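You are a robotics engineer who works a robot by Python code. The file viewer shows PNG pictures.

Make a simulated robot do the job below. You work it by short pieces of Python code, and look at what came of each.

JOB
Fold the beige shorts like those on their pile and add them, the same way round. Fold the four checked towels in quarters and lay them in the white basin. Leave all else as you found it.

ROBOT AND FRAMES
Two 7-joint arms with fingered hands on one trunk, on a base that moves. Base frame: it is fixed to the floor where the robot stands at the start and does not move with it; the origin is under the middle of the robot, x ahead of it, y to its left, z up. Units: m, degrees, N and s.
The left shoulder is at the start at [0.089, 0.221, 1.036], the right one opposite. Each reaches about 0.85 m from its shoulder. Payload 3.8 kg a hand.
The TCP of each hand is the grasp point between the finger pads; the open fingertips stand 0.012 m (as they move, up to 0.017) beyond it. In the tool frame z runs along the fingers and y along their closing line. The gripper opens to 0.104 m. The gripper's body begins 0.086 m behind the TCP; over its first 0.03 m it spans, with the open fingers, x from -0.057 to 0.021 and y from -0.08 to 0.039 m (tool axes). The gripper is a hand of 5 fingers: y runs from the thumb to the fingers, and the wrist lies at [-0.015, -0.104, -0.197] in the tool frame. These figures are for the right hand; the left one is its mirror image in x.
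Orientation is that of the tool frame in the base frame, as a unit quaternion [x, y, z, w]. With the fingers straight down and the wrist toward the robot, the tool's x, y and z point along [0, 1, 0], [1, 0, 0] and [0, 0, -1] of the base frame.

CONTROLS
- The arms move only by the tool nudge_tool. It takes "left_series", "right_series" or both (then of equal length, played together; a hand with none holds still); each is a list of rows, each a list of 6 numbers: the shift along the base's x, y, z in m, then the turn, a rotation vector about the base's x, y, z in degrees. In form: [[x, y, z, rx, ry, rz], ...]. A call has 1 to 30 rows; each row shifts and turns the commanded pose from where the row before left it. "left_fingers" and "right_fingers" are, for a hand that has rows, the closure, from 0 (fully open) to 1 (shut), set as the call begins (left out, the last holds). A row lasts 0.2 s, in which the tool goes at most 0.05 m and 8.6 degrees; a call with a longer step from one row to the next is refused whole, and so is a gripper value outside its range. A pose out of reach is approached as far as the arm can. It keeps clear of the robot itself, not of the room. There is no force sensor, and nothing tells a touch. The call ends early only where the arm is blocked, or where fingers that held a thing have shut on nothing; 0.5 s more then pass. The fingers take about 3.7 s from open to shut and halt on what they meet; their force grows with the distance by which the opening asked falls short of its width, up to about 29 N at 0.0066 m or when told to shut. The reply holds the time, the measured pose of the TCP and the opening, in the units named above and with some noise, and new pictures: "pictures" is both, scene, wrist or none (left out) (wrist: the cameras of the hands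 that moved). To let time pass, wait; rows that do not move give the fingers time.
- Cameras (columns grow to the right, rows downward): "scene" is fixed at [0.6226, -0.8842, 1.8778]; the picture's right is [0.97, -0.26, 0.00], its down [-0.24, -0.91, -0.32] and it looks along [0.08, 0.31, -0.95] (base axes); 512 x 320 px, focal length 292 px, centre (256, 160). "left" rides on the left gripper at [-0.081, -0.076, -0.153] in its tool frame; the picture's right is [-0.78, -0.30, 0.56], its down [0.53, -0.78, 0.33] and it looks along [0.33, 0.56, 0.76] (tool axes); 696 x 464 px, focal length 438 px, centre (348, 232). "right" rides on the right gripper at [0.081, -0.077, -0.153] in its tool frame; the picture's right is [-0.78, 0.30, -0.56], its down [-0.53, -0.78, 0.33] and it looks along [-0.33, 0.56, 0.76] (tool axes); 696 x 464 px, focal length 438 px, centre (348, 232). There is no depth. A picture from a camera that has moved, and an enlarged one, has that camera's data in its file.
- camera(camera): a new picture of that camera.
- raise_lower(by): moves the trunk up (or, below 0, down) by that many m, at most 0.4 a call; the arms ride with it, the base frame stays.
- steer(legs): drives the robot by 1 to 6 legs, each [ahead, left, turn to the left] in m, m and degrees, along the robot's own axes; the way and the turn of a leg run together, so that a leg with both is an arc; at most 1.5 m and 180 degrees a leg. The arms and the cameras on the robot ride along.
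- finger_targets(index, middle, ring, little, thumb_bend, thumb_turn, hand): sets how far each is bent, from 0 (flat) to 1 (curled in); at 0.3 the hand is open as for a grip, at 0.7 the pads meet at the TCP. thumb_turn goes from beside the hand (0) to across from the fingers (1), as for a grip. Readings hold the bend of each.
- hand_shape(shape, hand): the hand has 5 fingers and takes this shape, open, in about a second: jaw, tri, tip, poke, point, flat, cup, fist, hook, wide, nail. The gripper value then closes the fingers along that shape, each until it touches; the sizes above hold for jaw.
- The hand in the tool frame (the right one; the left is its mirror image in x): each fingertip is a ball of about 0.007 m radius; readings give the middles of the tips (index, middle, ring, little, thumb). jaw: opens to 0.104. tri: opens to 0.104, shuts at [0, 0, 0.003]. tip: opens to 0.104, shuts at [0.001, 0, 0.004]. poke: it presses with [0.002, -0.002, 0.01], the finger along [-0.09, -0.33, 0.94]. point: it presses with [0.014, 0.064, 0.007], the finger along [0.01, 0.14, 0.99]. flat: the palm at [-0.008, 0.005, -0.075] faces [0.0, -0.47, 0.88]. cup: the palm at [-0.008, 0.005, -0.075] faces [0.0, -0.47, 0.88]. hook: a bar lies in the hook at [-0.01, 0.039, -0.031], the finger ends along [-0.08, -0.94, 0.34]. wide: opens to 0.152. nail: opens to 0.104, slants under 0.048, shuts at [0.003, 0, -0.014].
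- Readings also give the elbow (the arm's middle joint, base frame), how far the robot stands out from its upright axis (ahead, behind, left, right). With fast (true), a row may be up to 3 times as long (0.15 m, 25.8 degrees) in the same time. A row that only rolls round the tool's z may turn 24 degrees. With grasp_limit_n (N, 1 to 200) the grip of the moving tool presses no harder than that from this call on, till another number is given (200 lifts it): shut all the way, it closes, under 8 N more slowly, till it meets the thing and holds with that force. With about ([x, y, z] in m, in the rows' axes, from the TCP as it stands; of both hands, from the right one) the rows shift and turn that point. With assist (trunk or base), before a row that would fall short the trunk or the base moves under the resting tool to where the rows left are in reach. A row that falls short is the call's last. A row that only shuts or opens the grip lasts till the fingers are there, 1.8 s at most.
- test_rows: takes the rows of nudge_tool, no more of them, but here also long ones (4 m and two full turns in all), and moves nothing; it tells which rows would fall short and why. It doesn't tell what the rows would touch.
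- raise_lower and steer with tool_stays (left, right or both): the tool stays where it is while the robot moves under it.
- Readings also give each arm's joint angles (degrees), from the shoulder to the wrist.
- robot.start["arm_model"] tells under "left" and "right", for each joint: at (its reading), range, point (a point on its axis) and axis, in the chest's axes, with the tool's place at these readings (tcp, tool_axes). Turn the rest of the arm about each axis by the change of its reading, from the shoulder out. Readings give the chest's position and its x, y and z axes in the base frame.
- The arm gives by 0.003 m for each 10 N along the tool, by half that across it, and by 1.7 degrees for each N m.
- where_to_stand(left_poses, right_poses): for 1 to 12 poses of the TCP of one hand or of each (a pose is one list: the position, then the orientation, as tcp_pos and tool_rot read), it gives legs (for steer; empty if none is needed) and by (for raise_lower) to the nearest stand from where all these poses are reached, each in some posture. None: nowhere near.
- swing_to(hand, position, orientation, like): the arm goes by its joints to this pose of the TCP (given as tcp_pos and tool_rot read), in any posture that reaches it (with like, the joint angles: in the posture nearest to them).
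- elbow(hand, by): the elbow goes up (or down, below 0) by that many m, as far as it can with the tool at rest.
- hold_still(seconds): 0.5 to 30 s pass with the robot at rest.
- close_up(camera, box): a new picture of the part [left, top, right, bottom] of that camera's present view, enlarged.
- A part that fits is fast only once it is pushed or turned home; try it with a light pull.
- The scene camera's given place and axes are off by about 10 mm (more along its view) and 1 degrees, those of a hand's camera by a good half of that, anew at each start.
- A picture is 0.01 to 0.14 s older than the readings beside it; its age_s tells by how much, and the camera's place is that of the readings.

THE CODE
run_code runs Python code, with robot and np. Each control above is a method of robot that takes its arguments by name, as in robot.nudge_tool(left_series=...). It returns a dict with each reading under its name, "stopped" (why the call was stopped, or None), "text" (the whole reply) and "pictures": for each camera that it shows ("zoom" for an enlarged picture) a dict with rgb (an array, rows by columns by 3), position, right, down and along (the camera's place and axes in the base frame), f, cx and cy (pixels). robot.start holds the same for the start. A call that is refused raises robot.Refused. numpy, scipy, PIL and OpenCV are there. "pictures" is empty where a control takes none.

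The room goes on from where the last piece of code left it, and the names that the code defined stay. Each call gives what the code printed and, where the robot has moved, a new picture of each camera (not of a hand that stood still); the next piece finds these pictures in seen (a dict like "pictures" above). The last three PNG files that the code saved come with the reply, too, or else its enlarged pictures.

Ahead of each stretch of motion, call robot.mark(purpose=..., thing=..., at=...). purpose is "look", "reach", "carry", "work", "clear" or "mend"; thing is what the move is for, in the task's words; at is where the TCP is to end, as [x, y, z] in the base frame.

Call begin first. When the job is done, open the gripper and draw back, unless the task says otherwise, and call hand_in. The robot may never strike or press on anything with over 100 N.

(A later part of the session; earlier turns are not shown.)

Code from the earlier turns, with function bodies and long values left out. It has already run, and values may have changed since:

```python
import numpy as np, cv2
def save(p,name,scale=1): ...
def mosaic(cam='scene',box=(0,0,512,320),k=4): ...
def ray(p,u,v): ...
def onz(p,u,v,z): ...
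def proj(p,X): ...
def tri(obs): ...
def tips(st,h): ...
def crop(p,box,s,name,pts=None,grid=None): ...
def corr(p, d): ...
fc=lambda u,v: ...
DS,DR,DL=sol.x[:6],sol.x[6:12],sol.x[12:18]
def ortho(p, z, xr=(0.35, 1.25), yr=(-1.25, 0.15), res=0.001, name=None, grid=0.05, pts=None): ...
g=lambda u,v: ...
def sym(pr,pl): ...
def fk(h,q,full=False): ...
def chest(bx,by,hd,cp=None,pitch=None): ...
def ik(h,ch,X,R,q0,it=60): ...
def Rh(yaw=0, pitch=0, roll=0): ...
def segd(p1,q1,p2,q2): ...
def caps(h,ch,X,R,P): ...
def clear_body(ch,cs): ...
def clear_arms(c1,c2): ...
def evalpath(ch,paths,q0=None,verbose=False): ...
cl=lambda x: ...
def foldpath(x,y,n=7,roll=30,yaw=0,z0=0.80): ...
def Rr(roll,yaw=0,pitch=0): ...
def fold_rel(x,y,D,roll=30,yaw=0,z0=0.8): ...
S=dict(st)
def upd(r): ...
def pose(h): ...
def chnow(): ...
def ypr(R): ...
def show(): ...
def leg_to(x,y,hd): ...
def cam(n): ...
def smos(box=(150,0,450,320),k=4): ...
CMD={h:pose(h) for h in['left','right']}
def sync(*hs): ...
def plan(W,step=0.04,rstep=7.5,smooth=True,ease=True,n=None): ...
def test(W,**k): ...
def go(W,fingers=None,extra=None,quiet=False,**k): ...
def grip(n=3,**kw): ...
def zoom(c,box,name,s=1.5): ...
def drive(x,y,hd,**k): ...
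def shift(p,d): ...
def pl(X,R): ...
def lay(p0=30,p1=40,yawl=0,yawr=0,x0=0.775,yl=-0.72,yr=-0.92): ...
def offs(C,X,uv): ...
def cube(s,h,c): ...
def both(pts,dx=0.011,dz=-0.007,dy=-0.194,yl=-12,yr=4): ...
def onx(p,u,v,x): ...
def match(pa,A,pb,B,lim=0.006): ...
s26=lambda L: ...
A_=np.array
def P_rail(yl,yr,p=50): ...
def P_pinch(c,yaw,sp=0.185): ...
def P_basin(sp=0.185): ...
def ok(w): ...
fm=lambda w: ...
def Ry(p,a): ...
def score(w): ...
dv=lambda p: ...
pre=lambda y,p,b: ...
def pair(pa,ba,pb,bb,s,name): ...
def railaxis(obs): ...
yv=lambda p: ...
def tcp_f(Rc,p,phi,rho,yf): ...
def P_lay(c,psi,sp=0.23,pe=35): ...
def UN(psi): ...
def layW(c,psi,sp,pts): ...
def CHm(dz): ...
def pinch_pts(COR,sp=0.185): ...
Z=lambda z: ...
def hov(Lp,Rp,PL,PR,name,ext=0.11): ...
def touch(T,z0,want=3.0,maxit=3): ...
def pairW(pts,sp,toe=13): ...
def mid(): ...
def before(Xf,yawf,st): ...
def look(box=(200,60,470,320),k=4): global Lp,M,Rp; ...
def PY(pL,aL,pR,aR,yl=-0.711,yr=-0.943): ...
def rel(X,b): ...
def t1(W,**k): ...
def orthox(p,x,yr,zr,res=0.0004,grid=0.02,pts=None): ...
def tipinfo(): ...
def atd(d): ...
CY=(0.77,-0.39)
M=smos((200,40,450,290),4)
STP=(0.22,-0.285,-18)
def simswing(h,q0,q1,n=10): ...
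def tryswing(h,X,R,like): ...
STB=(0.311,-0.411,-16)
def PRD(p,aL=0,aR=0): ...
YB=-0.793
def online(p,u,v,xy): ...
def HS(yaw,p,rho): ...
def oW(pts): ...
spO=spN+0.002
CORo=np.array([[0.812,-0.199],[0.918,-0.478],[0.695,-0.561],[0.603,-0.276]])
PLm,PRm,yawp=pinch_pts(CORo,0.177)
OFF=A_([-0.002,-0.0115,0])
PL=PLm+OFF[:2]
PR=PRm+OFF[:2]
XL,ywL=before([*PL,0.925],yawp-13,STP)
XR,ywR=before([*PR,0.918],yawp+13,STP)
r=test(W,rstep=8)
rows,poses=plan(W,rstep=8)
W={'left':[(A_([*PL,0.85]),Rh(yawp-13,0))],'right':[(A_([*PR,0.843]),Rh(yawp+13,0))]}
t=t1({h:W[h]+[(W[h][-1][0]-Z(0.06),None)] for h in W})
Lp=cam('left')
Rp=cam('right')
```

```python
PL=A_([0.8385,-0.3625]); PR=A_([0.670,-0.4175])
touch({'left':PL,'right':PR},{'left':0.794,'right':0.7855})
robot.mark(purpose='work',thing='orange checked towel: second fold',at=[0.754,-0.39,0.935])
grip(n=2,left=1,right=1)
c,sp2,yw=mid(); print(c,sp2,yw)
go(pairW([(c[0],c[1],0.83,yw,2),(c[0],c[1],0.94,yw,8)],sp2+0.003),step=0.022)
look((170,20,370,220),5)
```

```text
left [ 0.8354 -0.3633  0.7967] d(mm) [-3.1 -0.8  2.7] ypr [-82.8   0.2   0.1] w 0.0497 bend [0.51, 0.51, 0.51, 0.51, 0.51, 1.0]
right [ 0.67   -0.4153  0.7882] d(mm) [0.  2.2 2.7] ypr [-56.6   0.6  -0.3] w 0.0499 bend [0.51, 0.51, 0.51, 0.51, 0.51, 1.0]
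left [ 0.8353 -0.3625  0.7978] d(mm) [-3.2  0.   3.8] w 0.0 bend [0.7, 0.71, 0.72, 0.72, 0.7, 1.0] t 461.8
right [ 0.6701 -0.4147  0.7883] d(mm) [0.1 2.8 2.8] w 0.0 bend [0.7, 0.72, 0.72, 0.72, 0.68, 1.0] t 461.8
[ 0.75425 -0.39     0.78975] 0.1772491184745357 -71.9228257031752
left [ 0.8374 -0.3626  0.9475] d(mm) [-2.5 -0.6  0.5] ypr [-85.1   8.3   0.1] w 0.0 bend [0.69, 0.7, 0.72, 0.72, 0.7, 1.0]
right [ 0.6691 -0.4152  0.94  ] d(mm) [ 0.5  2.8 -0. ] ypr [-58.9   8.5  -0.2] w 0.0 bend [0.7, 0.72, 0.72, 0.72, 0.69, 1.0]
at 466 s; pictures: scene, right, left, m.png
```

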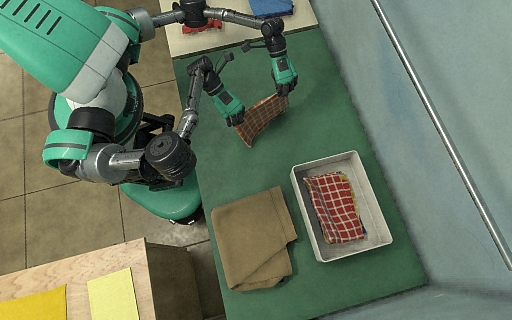

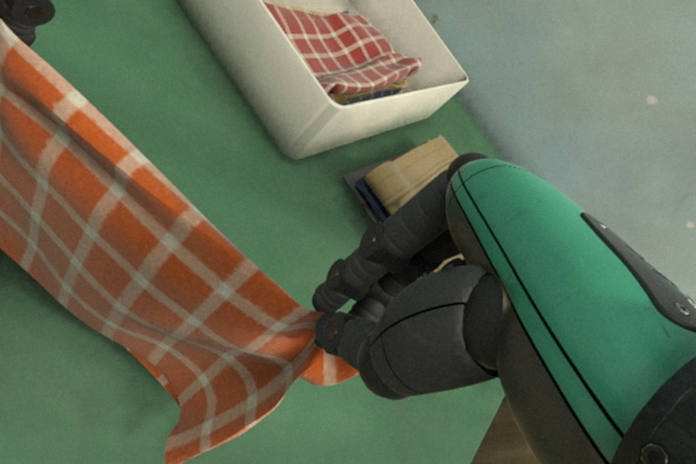

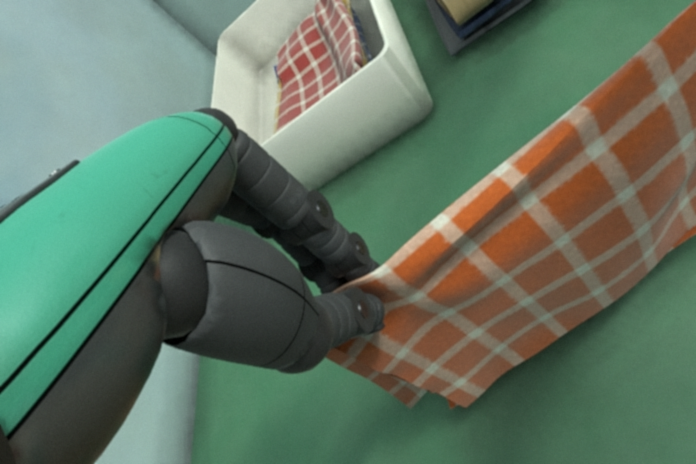

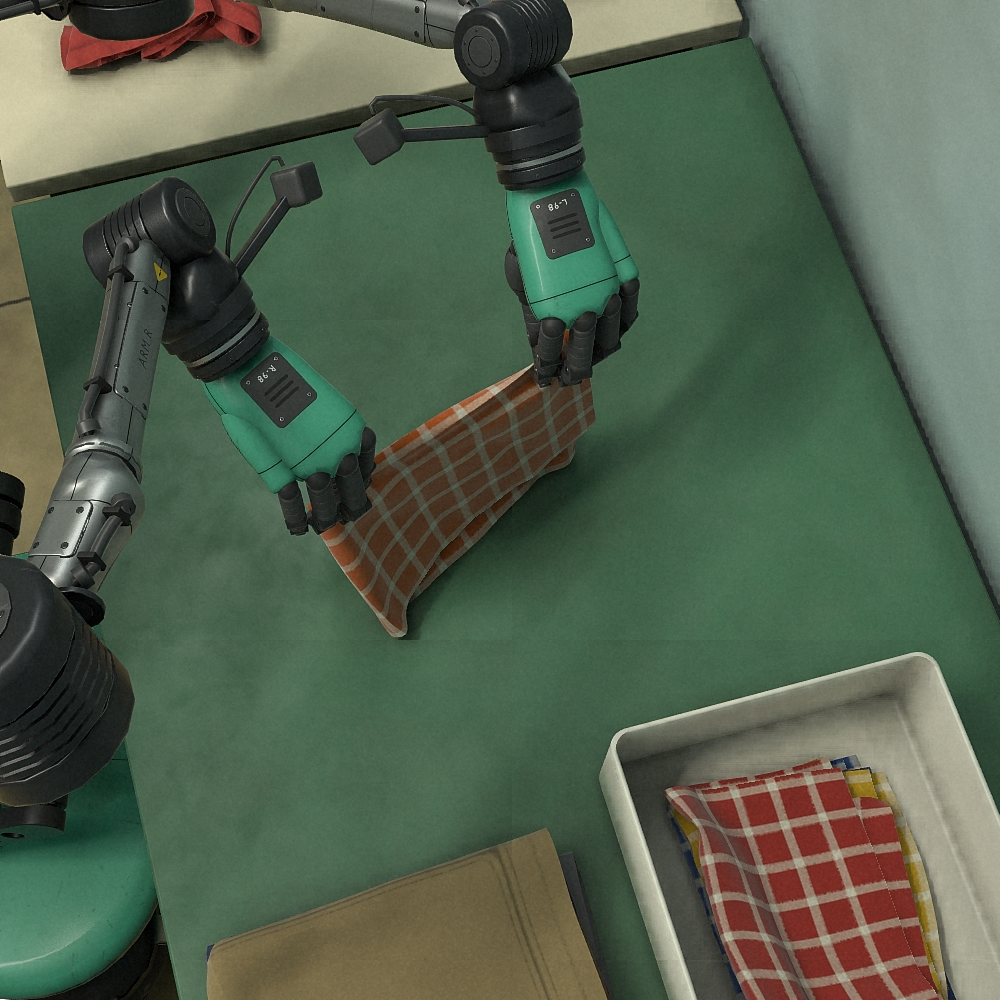

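```python
zr=zoom('right',[255,0,475,130],'zr.png',1.4); zl=zoom('left',[240,0,420,150],'zl.png',1.4)
z1=corr(robot.close_up(camera='scene',box=[285,160,385,250])['pictures']['zoom'],DS); save(z1,'a.png',2.4)
```

```text
at 466 s; pictures: zr.png, zl.png, a.png
```

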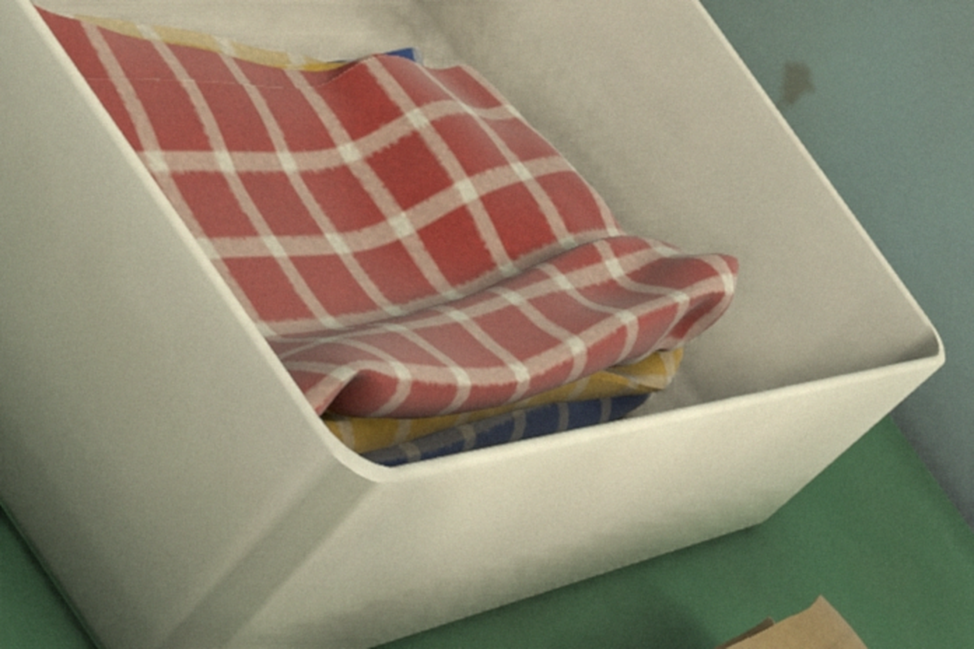

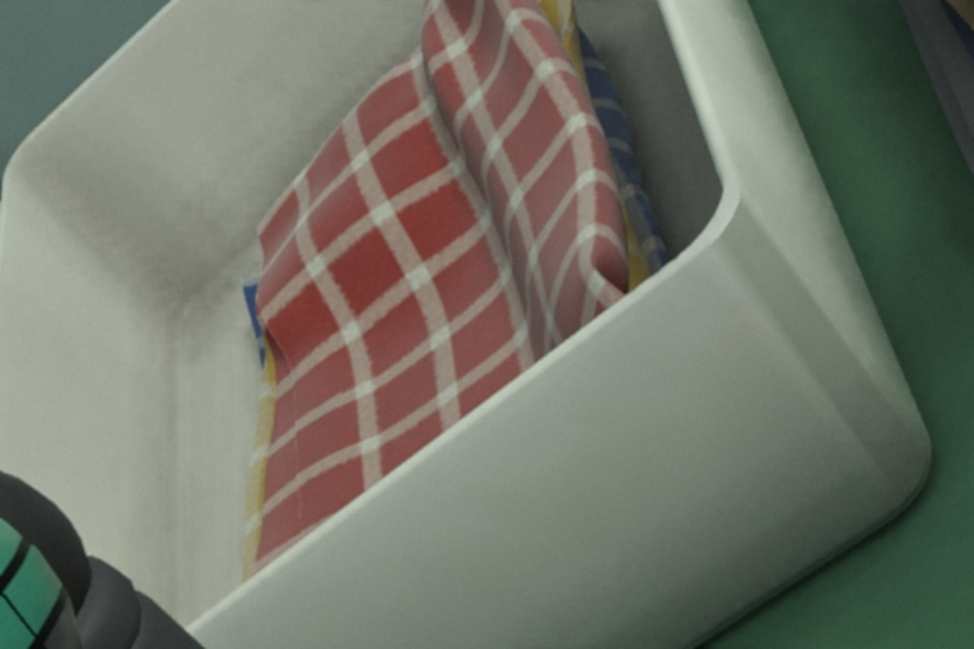

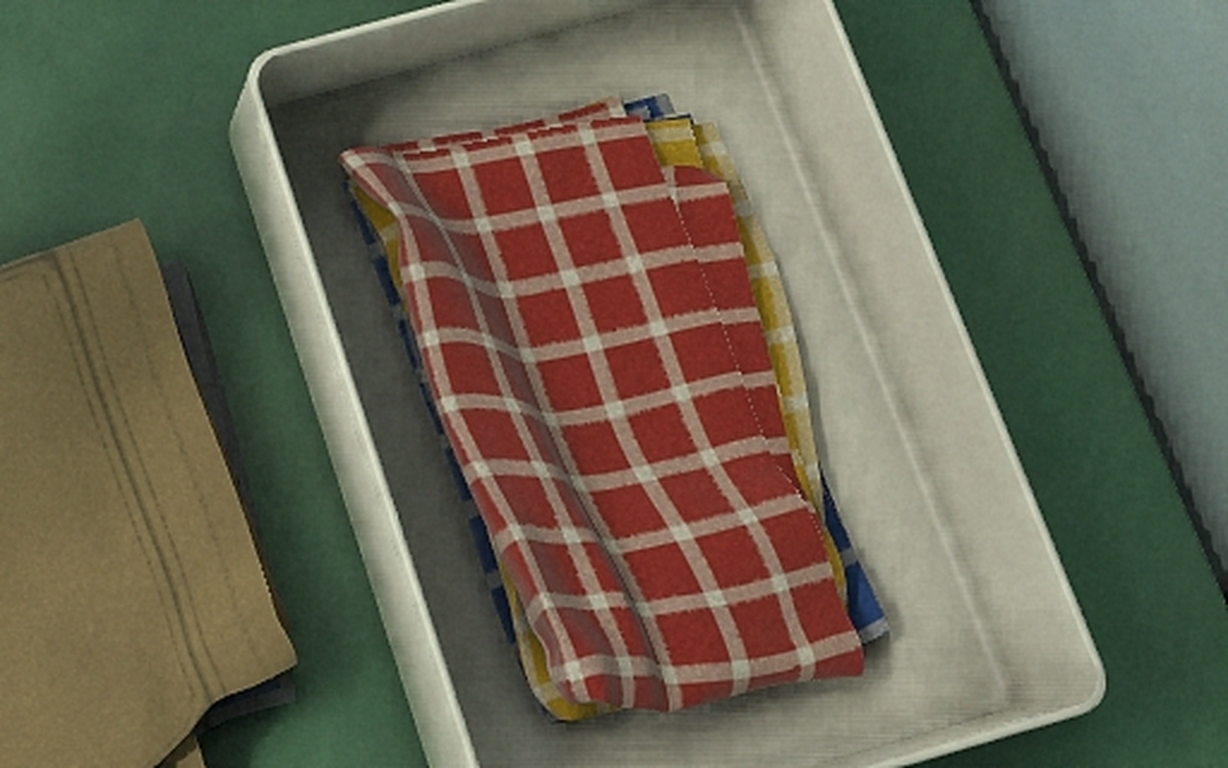

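```python
zs=shift(z1,A_([-0.003,-0.0115,0]))
for n,a,cands in[('r5',(520,378),[(450,403),(432,337),(478,466)]),('r5b',(578,345),[(450,403),(478,466),(510,533)]),('r4',(455,315),[(517,405),(493,343),(543,468)]),('r2',(335,243),[(617,410),(597,342),(645,473)]),('r1',(417,118),[(748,518),(778,583)]),('corner',(730,288),[(572,672),(548,602)])]:
    for b in cands:
        X,e=tri([(zr,a[0]/1.4,a[1]/1.4),(zs,b[0]/2.4,b[1]/2.4)])
        if e[0]<0.004: print(n,b,X.round(3),e)
spq=sp2+0.004
X,yw=before([0.98,-0.791,1.045],0,STB); print(X,yw)
robot.mark(purpose='carry',thing='orange checked towel',at=[0.98,-0.791,1.045])
W=pairW([(0.79,-0.445,1.015,-47,20),(X[0],X[1],1.045,yw,40)],spq)
t=t1(W); print(t[:120])
if 'every row' in t:
    go(W,step=0.035,rstep=6.5)
    drive(*STB)
    look((250,90,430,290),5)
```

```text
r5 (478, 466) [ 0.865 -0.801  0.8  ] [0.0037 0.0037]
r5b (478, 466) [ 0.86  -0.803  0.821] [0.0038 0.0038]
r5b (510, 533) [ 0.869 -0.831  0.806] [0.003 0.003]
r4 (543, 468) [ 0.895 -0.807  0.79 ] [0.0027 0.0027]
r2 (645, 473) [ 0.946 -0.819  0.762] [0.0023 0.0023]
r1 (778, 583) [ 0.98  -0.878  0.779] [0.0024 0.0024]
[ 0.87753237 -0.68617946  1.045     ] -1.6999999999999993
every row is in reach
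left fingertips at the last pose, as now bent (base frame): [[0.883, -0.604, 1.052], [0.885, -0.58
left [ 0.8772 -0.5956  1.0523] d(mm) [-3.  -0.   0.3] ypr [-15.   40.3   0.2] w 0.0 bend [0.68, 0.7, 0.72, 0.72, 0.7, 1.0]
right [ 0.8752 -0.7737  1.0445] d(mm) [ 0.4  3.1 -0.5] ypr [11.7 40.5 -0.7] w 0.0 bend [0.69, 0.72, 0.72, 0.72, 0.69, 1.0]
t 472.1 base [0.3087, -0.4083, -15.8] chest [0.3319, -0.4133, 1.1138] trunk [-0.188, 0.268]
  left [ 0.977  -0.6996  1.0526] ypr [-13.5  40.3   0.3] w 0.0 q [91.2, -2.0, -70.8, 66.3, 1.5, -71.4, 70.5] elb [0.6971, -0.326, 1.067]
  right [ 0.9795 -0.878   1.0447] ypr [13.1 40.5 -0.6] w 0.0 q [131.2, 40.1, -144.6, 63.5, 45.4, 21.5, 75.5] elb [0.468, -0.863, 1.2041]
at 474 s; pictures: scene, right, left, m.png
```

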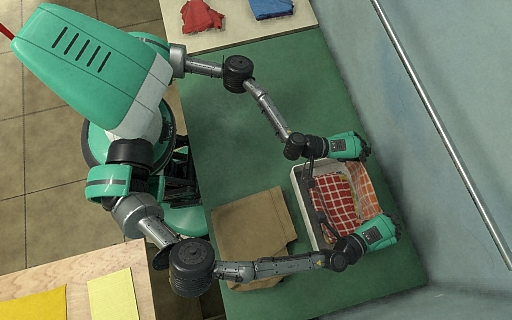

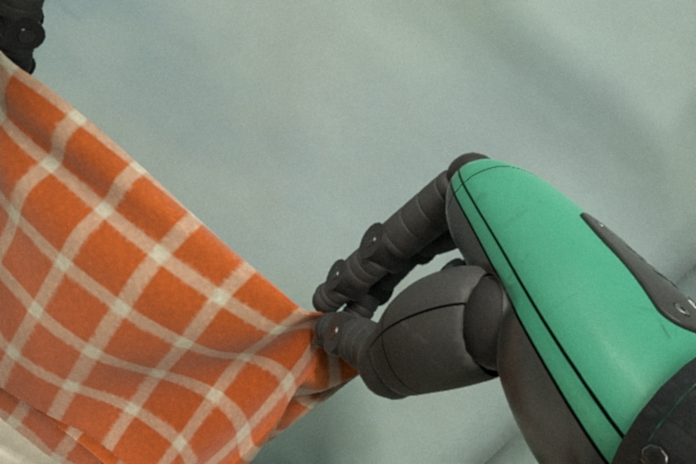

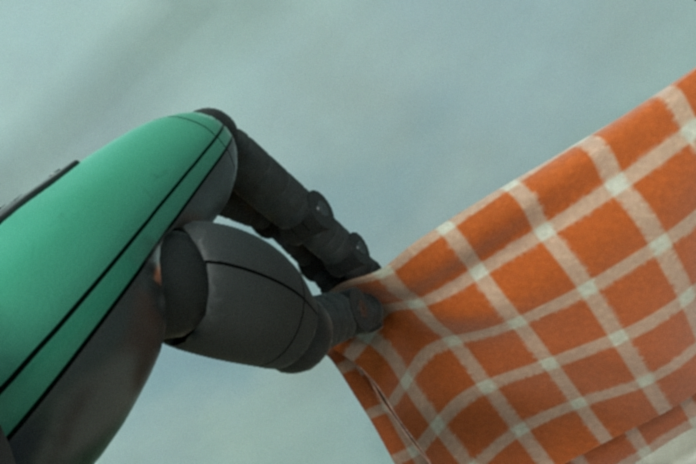

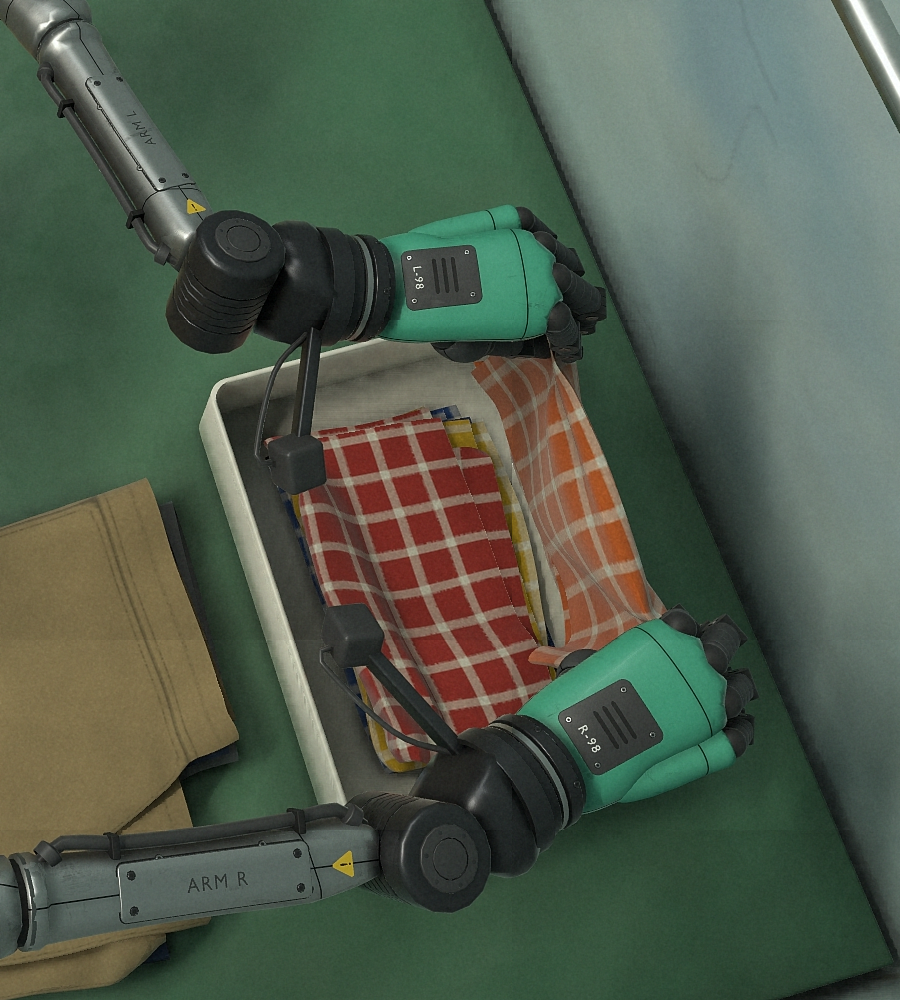

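```python
show()
print(spq,YB)
look((270,130,420,280),6)
```

```text
t 472.1 base [0.3087, -0.4083, -15.8] chest [0.3319, -0.4133, 1.1138] trunk [-0.188, 0.268]
  left [ 0.977  -0.6996  1.0526] ypr [-13.5  40.3   0.3] w 0.0 q [91.2, -2.0, -70.8, 66.3, 1.5, -71.4, 70.5] elb [0.6971, -0.326, 1.067]
  right [ 0.9795 -0.878   1.0447] ypr [13.1 40.5 -0.6] w 0.0 q [131.2, 40.1, -144.6, 63.5, 45.4, 21.5, 75.5] elb [0.468, -0.863, 1.2041]
0.1812491184745357 -0.793
at 474 s; pictures: m.png
```

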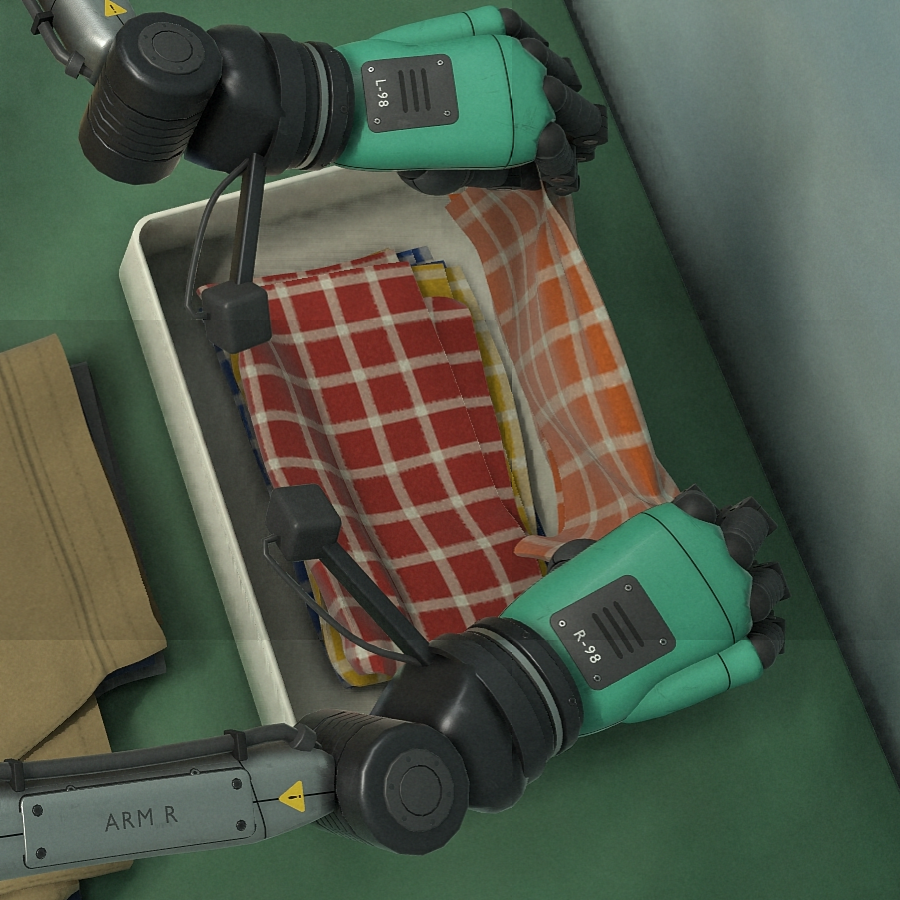

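```python
from PIL import Image
Image.fromarray(Lp['rgb']).save('l.png'); Image.fromarray(Rp['rgb']).save('r.png')
YB=-0.791
BP=[(1.003,1.005,43),(1.02,0.962,43),(1.019,0.94,41),(0.993,0.931,37),(0.97,0.917,32),(0.943,0.895,23),(0.92,0.868,14),(0.908,0.852,10)]
W=pairW([(x,YB,z,0,p) for x,z,p in BP],spq)
print(t1(W,step=0.02))
```

```text
every row is in reach
left fingertips at the last pose, as now bent (base frame): [[0.909, -0.709, 0.855], [0.912, -0.694, 0.855], [0.91, -0.673, 0.859], [0.913, -0.659, 0.871], [0.897, -0.699, 0.855]]
right fingertips at the last pose, as now bent (base frame): [[0.911, -0.871, 0.847], [0.912, -0.886, 0.849], [0.913, -0.906, 0.852], [0.917, -0.921, 0.864], [0.901, -0.88, 0.848]]
at 474 s; pictures: scene, l.png, r.png
```

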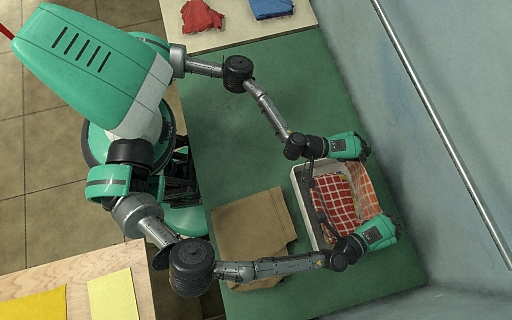

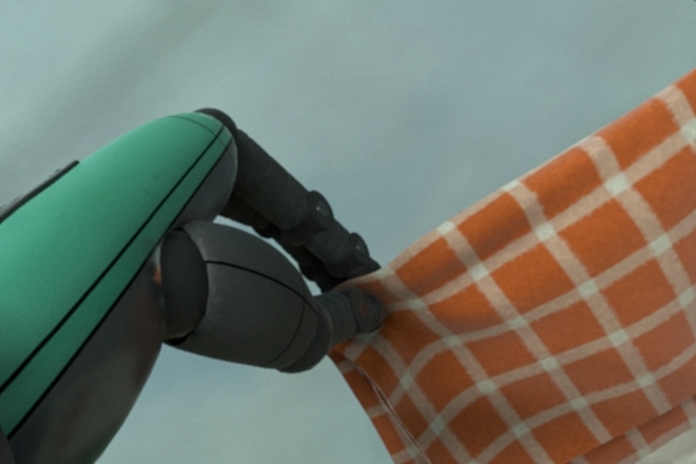

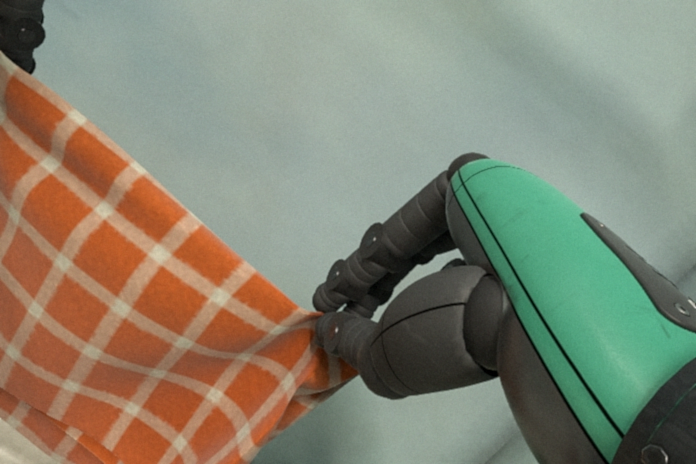

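```python
robot.mark(purpose='carry',thing='orange checked towel into the white basin',at=[0.908,YB,0.852])
go(pairW([(x,YB,z,0,p) for x,z,p in BP[:4]],spq),step=0.02)
look((270,130,420,280),6)
```

```text
left [ 0.9898 -0.7005  0.9386] d(mm) [-3.2 -0.1  0.6] ypr [-13.6  37.5   0.3] w 0.0 bend [0.68, 0.7, 0.72, 0.72, 0.7, 1.0]
right [ 0.9935 -0.8781  0.9297] d(mm) [ 0.5  3.5 -1.3] ypr [13.3 37.8 -0.6] w 0.0 bend [0.69, 0.71, 0.72, 0.72, 0.69, 1.0]
at 476 s; pictures: scene, right, left, m.png
```

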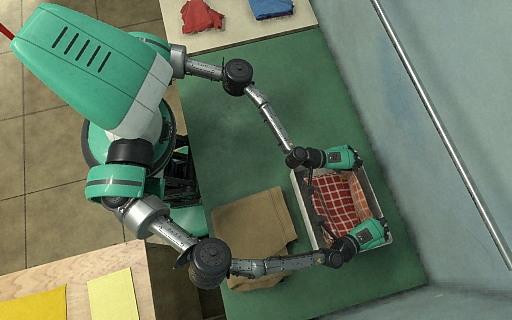

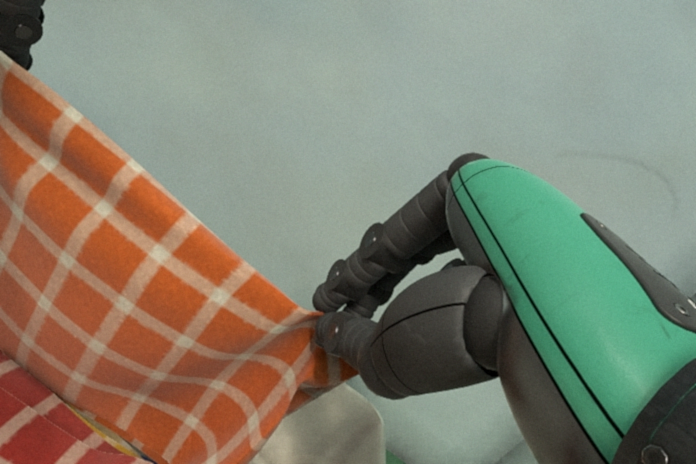

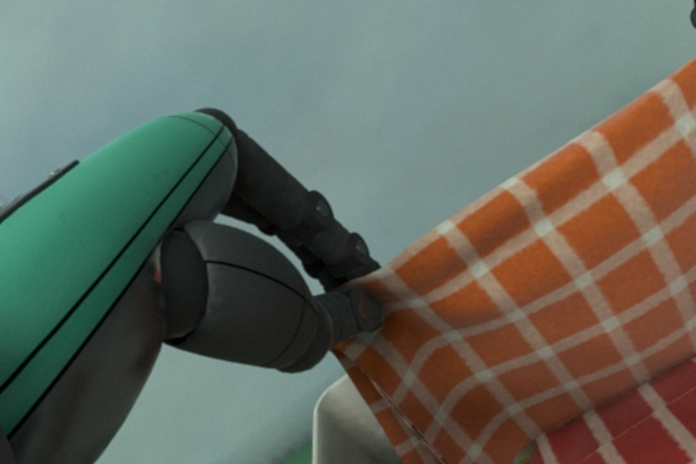

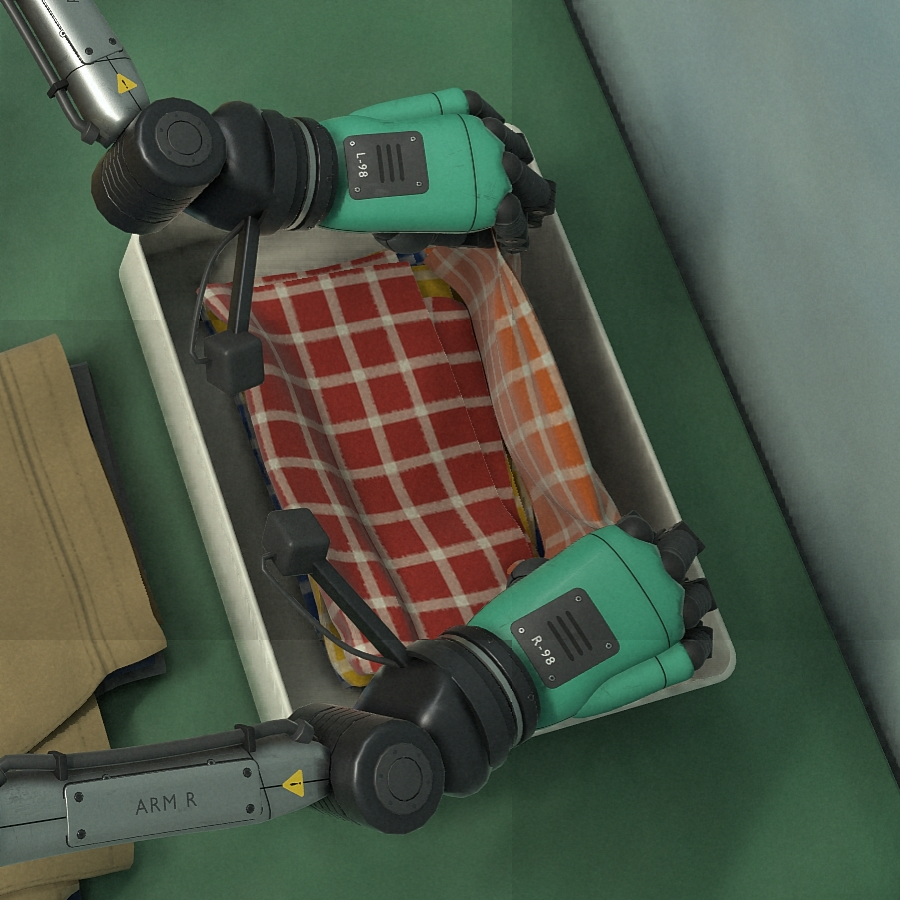

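```python
go(pairW([(x,YB,z,0,p) for x,z,p in BP[4:]],spq),step=0.02)
look((270,130,420,280),6)
```

```text
left [ 0.9045 -0.7015  0.8586] d(mm) [-3.5 -1.1 -0.4] ypr [-13.1  10.3   0.2] w 0.0 bend [0.68, 0.7, 0.72, 0.72, 0.7, 1.0]
right [ 0.9082 -0.8788  0.8513] d(mm) [ 0.2  2.8 -0.7] ypr [13.2 10.3 -0.5] w 0.0 bend [0.69, 0.71, 0.72, 0.72, 0.69, 1.0]
at 478 s; pictures: scene, right, left, m.png
```

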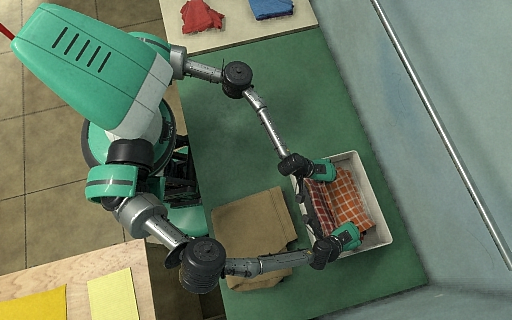

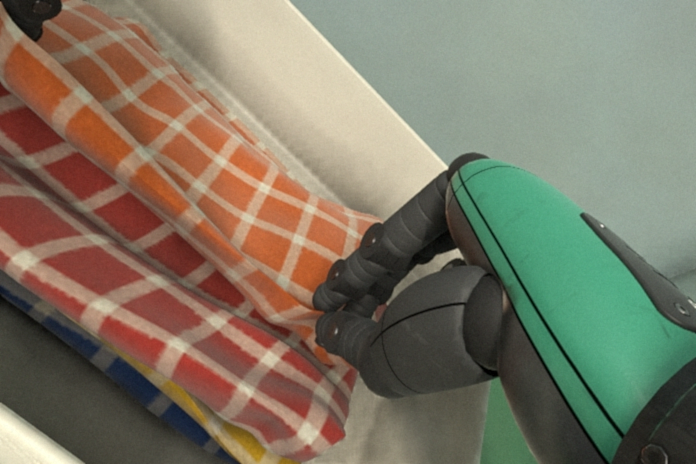

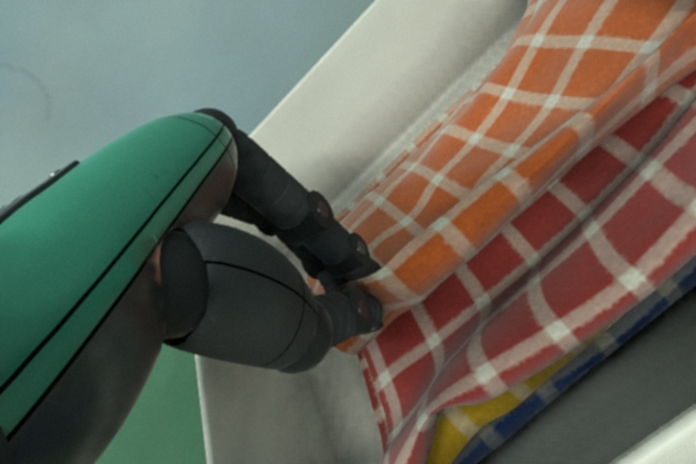

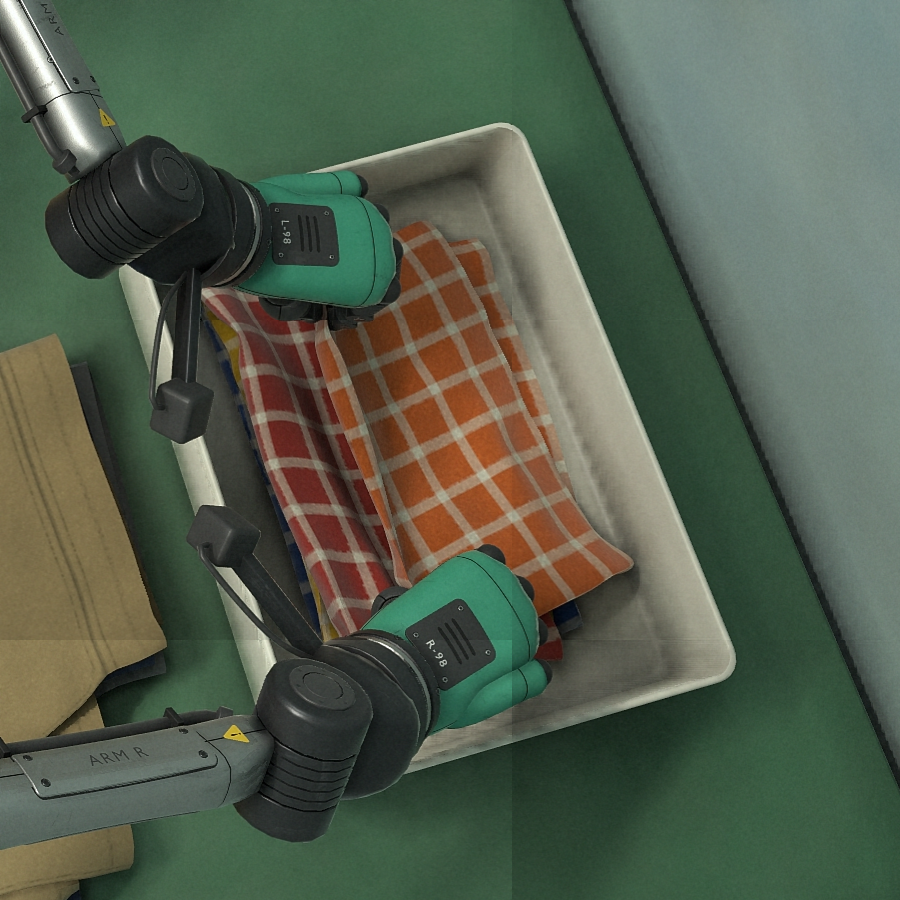

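```python
r=robot.close_up(camera='scene',box=[335,195,385,245])
Image.fromarray(r['pictures']['zoom']['rgb']).save('z1.png')
r=robot.close_up(camera='right',box=[120,120,420,420])
Image.fromarray(r['pictures']['zoom']['rgb']).save('z2.png')
ortho(shift(M,OFF),0.82,(0.80,1.08),(-0.98,-0.60),0.0005,grid=0.05,name='o.png')
```

```text
at 478 s; pictures: z1.png, z2.png, o.png
```

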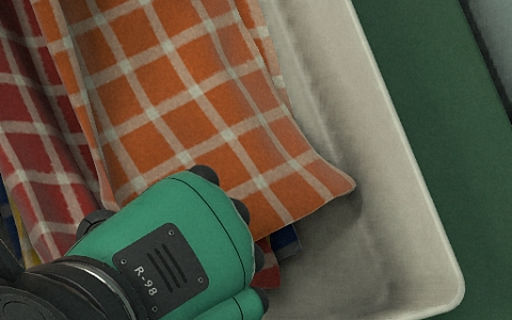

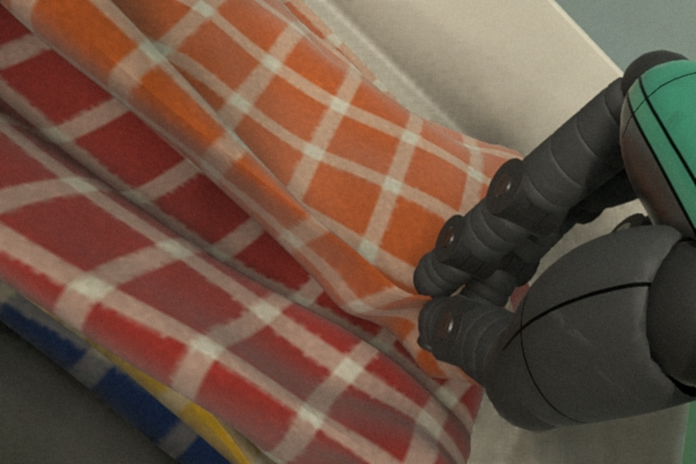

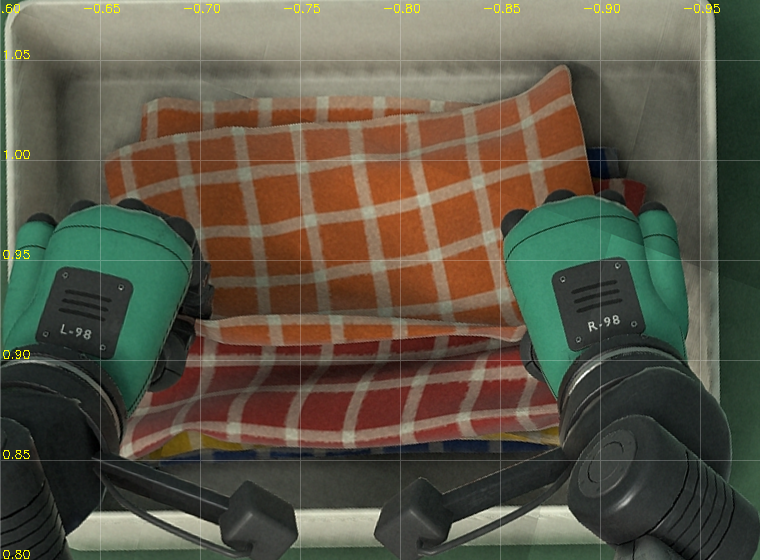

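```python
robot.mark(purpose='carry',thing='orange checked towel into the white basin',at=[0.893,YB,0.853])
go(pairW([(0.893,YB,0.853,0,8)],spq),step=0.01)
look((270,130,420,280),6)
ortho(shift(M,OFF),0.82,(0.80,1.08),(-0.98,-0.60),0.0005,grid=0.05,name='o.png')
```

```text
left [ 0.89   -0.701   0.8606] d(mm) [-3.  -0.6  0.6] ypr [-13.2   8.4   0.2] w 0.0 bend [0.68, 0.7, 0.72, 0.72, 0.7, 1.0]
right [ 0.8931 -0.8779  0.8526] d(mm) [ 0.1  3.7 -0.4] ypr [13.2  8.5 -0.7] w 0.0 bend [0.69, 0.71, 0.72, 0.72, 0.69, 1.0]
at 479 s; pictures: scene, right, left, m.png, o.png
```

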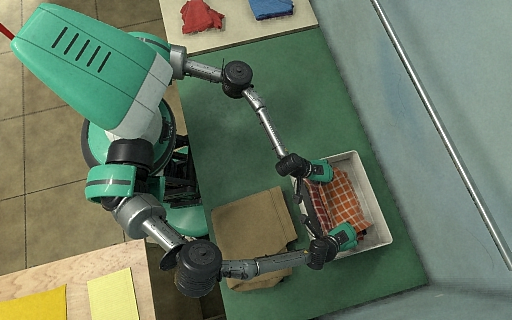

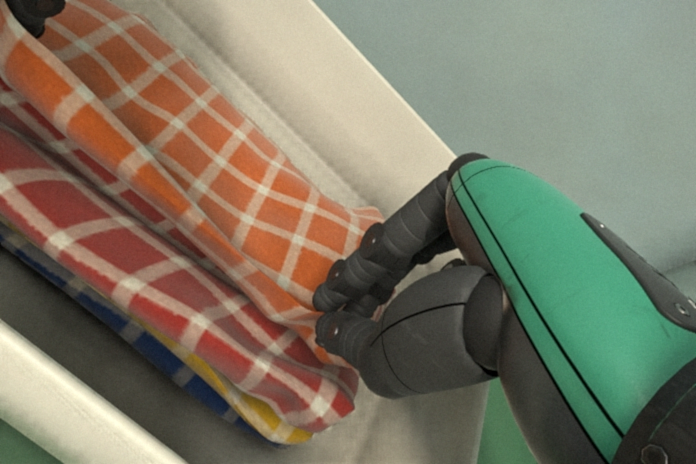

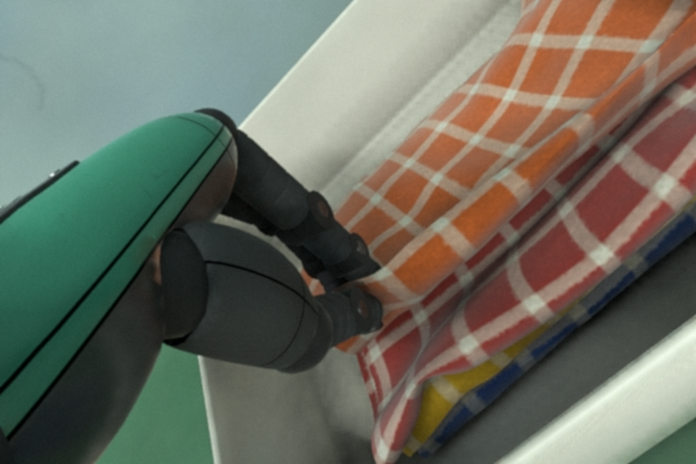

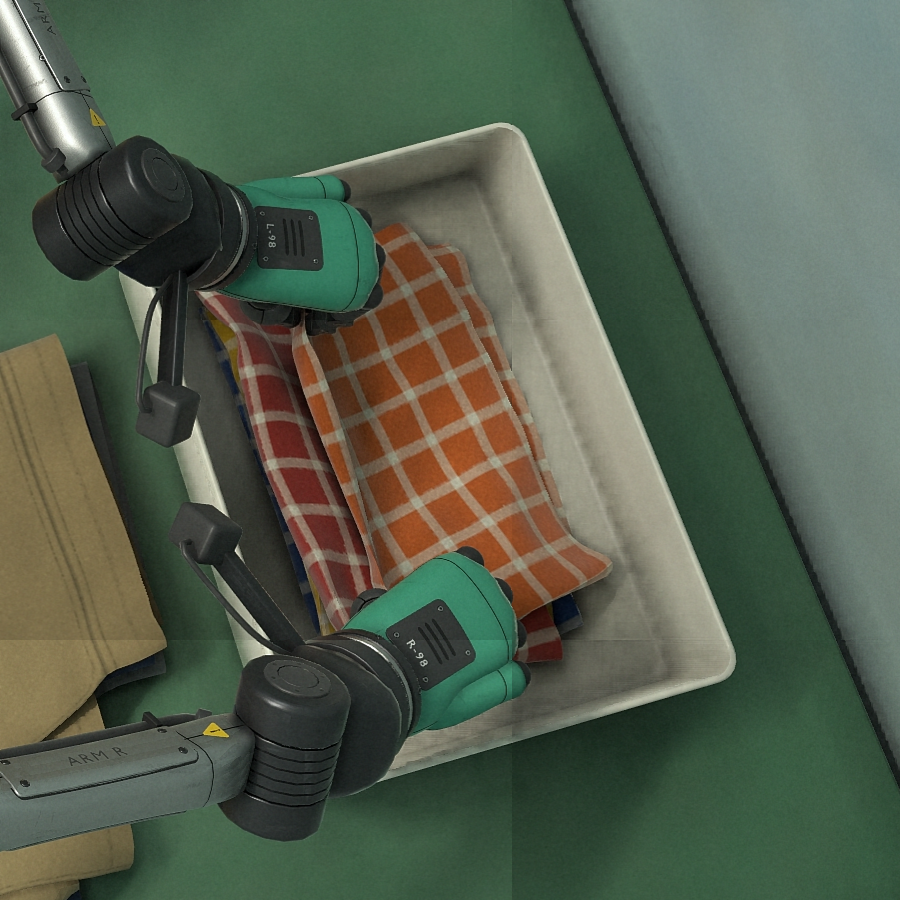

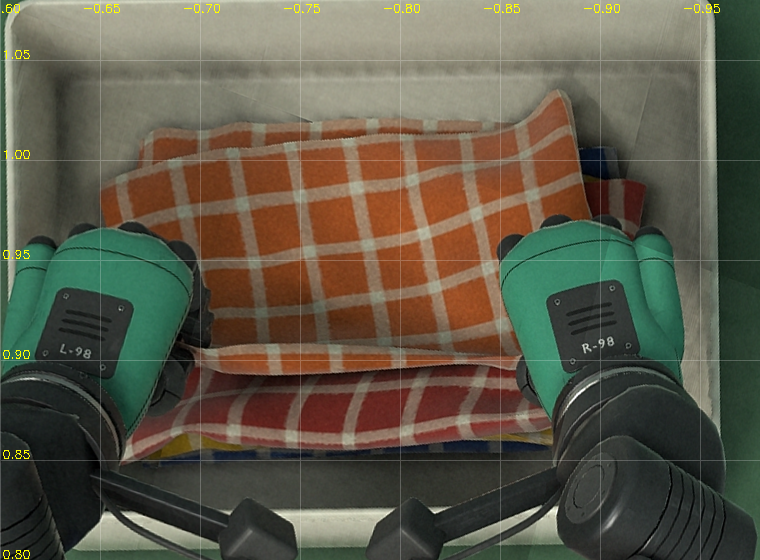

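```python
save(smos((345,205,381,245),20),'z1.png') if False else None
r=robot.close_up(camera='scene',box=[325,200,389,240])
z=r['pictures']['zoom']['rgb']; Image.fromarray(z).resize((1024,640),Image.LANCZOS).save('z1.png')
r=robot.close_up(camera='right',box=[260,160,470,400])
z=r['pictures']['zoom']['rgb']; Image.fromarray(np.clip(z.astype(float)*1.3,0,255).astype(np.uint8)).save('z2.png'); print(z.shape)
```

```text
(464, 696, 3)
at 479 s; pictures: z1.png, z2.png
```

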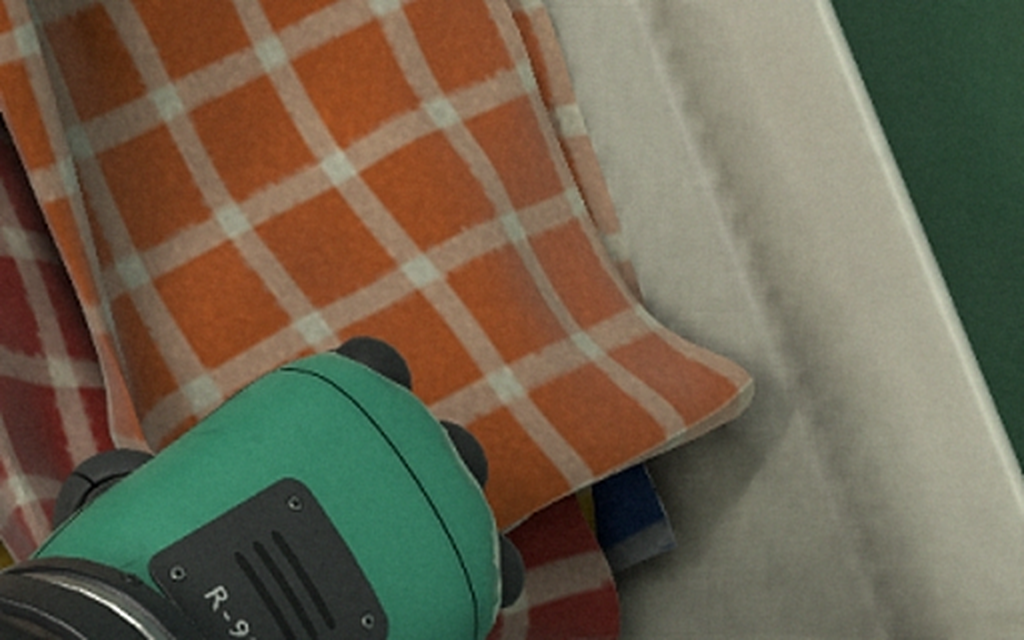

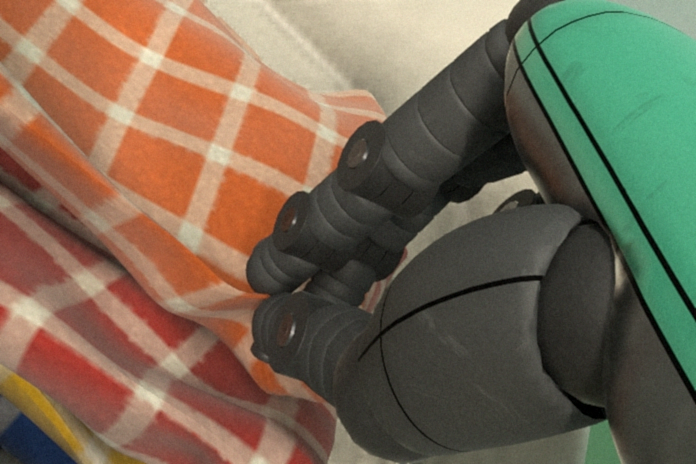

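```python
ZR=r['pictures']['zoom']
r=robot.close_up(camera='scene',box=[325,200,389,240]); ZS=shift(r['pictures']['zoom'],OFF)
print(ZS['rgb'].shape)
for n,(a,b) in dict(corner=((750,385),(372,93)),c1=((420,270),(218,154)),c2=((510,385),(322,158)),c3=((335,165),(148,60)),c4=((315,327),(190,235)),c5=((513,228),(238,94)),c6=((232,218),(120,143))).items():
    print(n,tri([(ZS,a[0]/2,a[1]/2),(ZR,*b)]))
```

```text
(320, 512, 3)
corner (array([ 1.07065595, -0.88782132,  0.76725962]), array([0.0039, 0.0039]))
c1 (array([ 1.01323557, -0.84843686,  0.73712766]), array([0.0115, 0.0115]))
c2 (array([ 1.01032122, -0.87738438,  0.77783195]), array([0.0083, 0.0083]))
c3 (array([ 1.00020375, -0.81173971,  0.75676739]), array([0.0017, 0.0017]))
c4 (array([ 0.98109619, -0.85717074,  0.73363288]), array([0.0156, 0.0156]))
c5 (array([ 1.03945324, -0.84182855,  0.74113972]), array([0.0078, 0.0078]))
c6 (array([ 0.97445486, -0.82091164,  0.74431742]), array([0.0064, 0.0064]))
at 479 s; pictures: 1274_zoom.png
```

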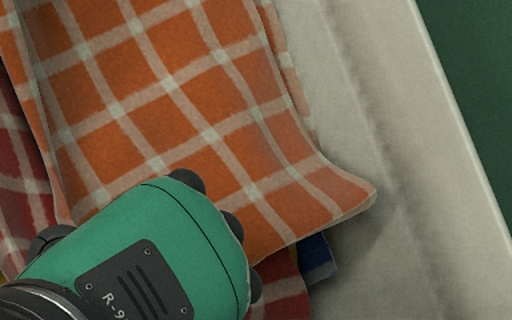

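```python
import cv2
def prj(p,X):
    d=np.array(X)-np.array(p['position']); zc=d@np.array(p['along'])
    return p['cx']+p['f']*(d@np.array(p['right']))/zc, p['cy']+p['f']*(d@np.array(p['down']))/zc
img=np.ascontiguousarray(Rp['rgb']).copy(); img=cv2.resize(img,None,fx=2,fy=2,interpolation=cv2.INTER_CUBIC)
P={'k':(750,385),'1':(420,270),'2':(510,385),'3':(335,165),'4':(315,327),'5':(513,228),'6':(232,218),'7':(590,347),'8':(440,112),'9':(270,50)}
for n,a in P.items():
    pts=[prj(Rp,onz(ZS,a[0]/2,a[1]/2,z)) for z in (0.80,0.82,0.84,0.86)]
    for i,q in enumerate(pts):
        cv2.circle(img,(int(q[0]*2),int(q[1]*2)),3,[(0,0,255),(0,255,0),(255,255,0),(255,0,255)][i],-1)
    cv2.line(img,tuple(int(c*2) for c in pts[0]),tuple(int(c*2) for c in pts[-1]),(0,255,255),1)
    cv2.putText(img,n,(int(pts[0][0]*2)+4,int(pts[0][1]*2)+12),0,0.6,(0,0,0),2)
Image.fromarray(img[150:800,200:1000]).save('z2.png')
```

```text
at 479 s; pictures: z2.png
```

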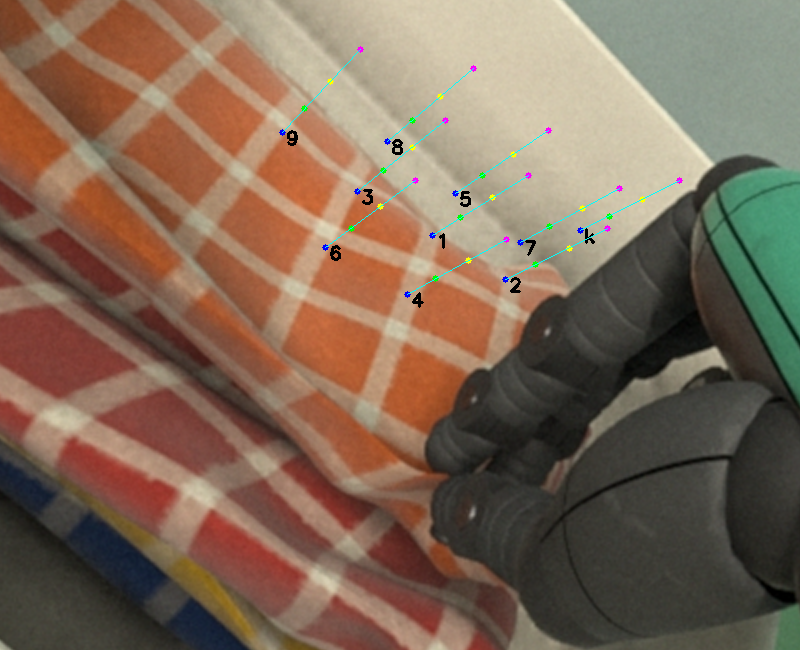

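```python
ZS=shift(corr(robot.close_up(camera='scene',box=[325,200,389,240])['pictures']['zoom'],DS),OFF)
img=np.ascontiguousarray(Rp['rgb']).copy(); img=cv2.resize(img,None,fx=2,fy=2,interpolation=cv2.INTER_CUBIC)
for n,a in P.items():
    pts=[prj(Rp,onz(ZS,a[0]/2,a[1]/2,z)) for z in (0.80,0.82,0.84,0.86)]
    for i,q in enumerate(pts):
        cv2.circle(img,(int(q[0]*2),int(q[1]*2)),3,[(0,0,255),(0,255,0),(255,255,0),(255,0,255)][i],-1)
    cv2.line(img,tuple(int(c*2) for c in pts[0]),tuple(int(c*2) for c in pts[-1]),(0,255,255),1)
    cv2.putText(img,n,(int(pts[0][0]*2)+4,int(pts[0][1]*2)+12),0,0.6,(0,0,0),2)
Image.fromarray(img[150:800,200:1000]).save('z2.png')
```

```text
at 479 s; pictures: z2.png
```

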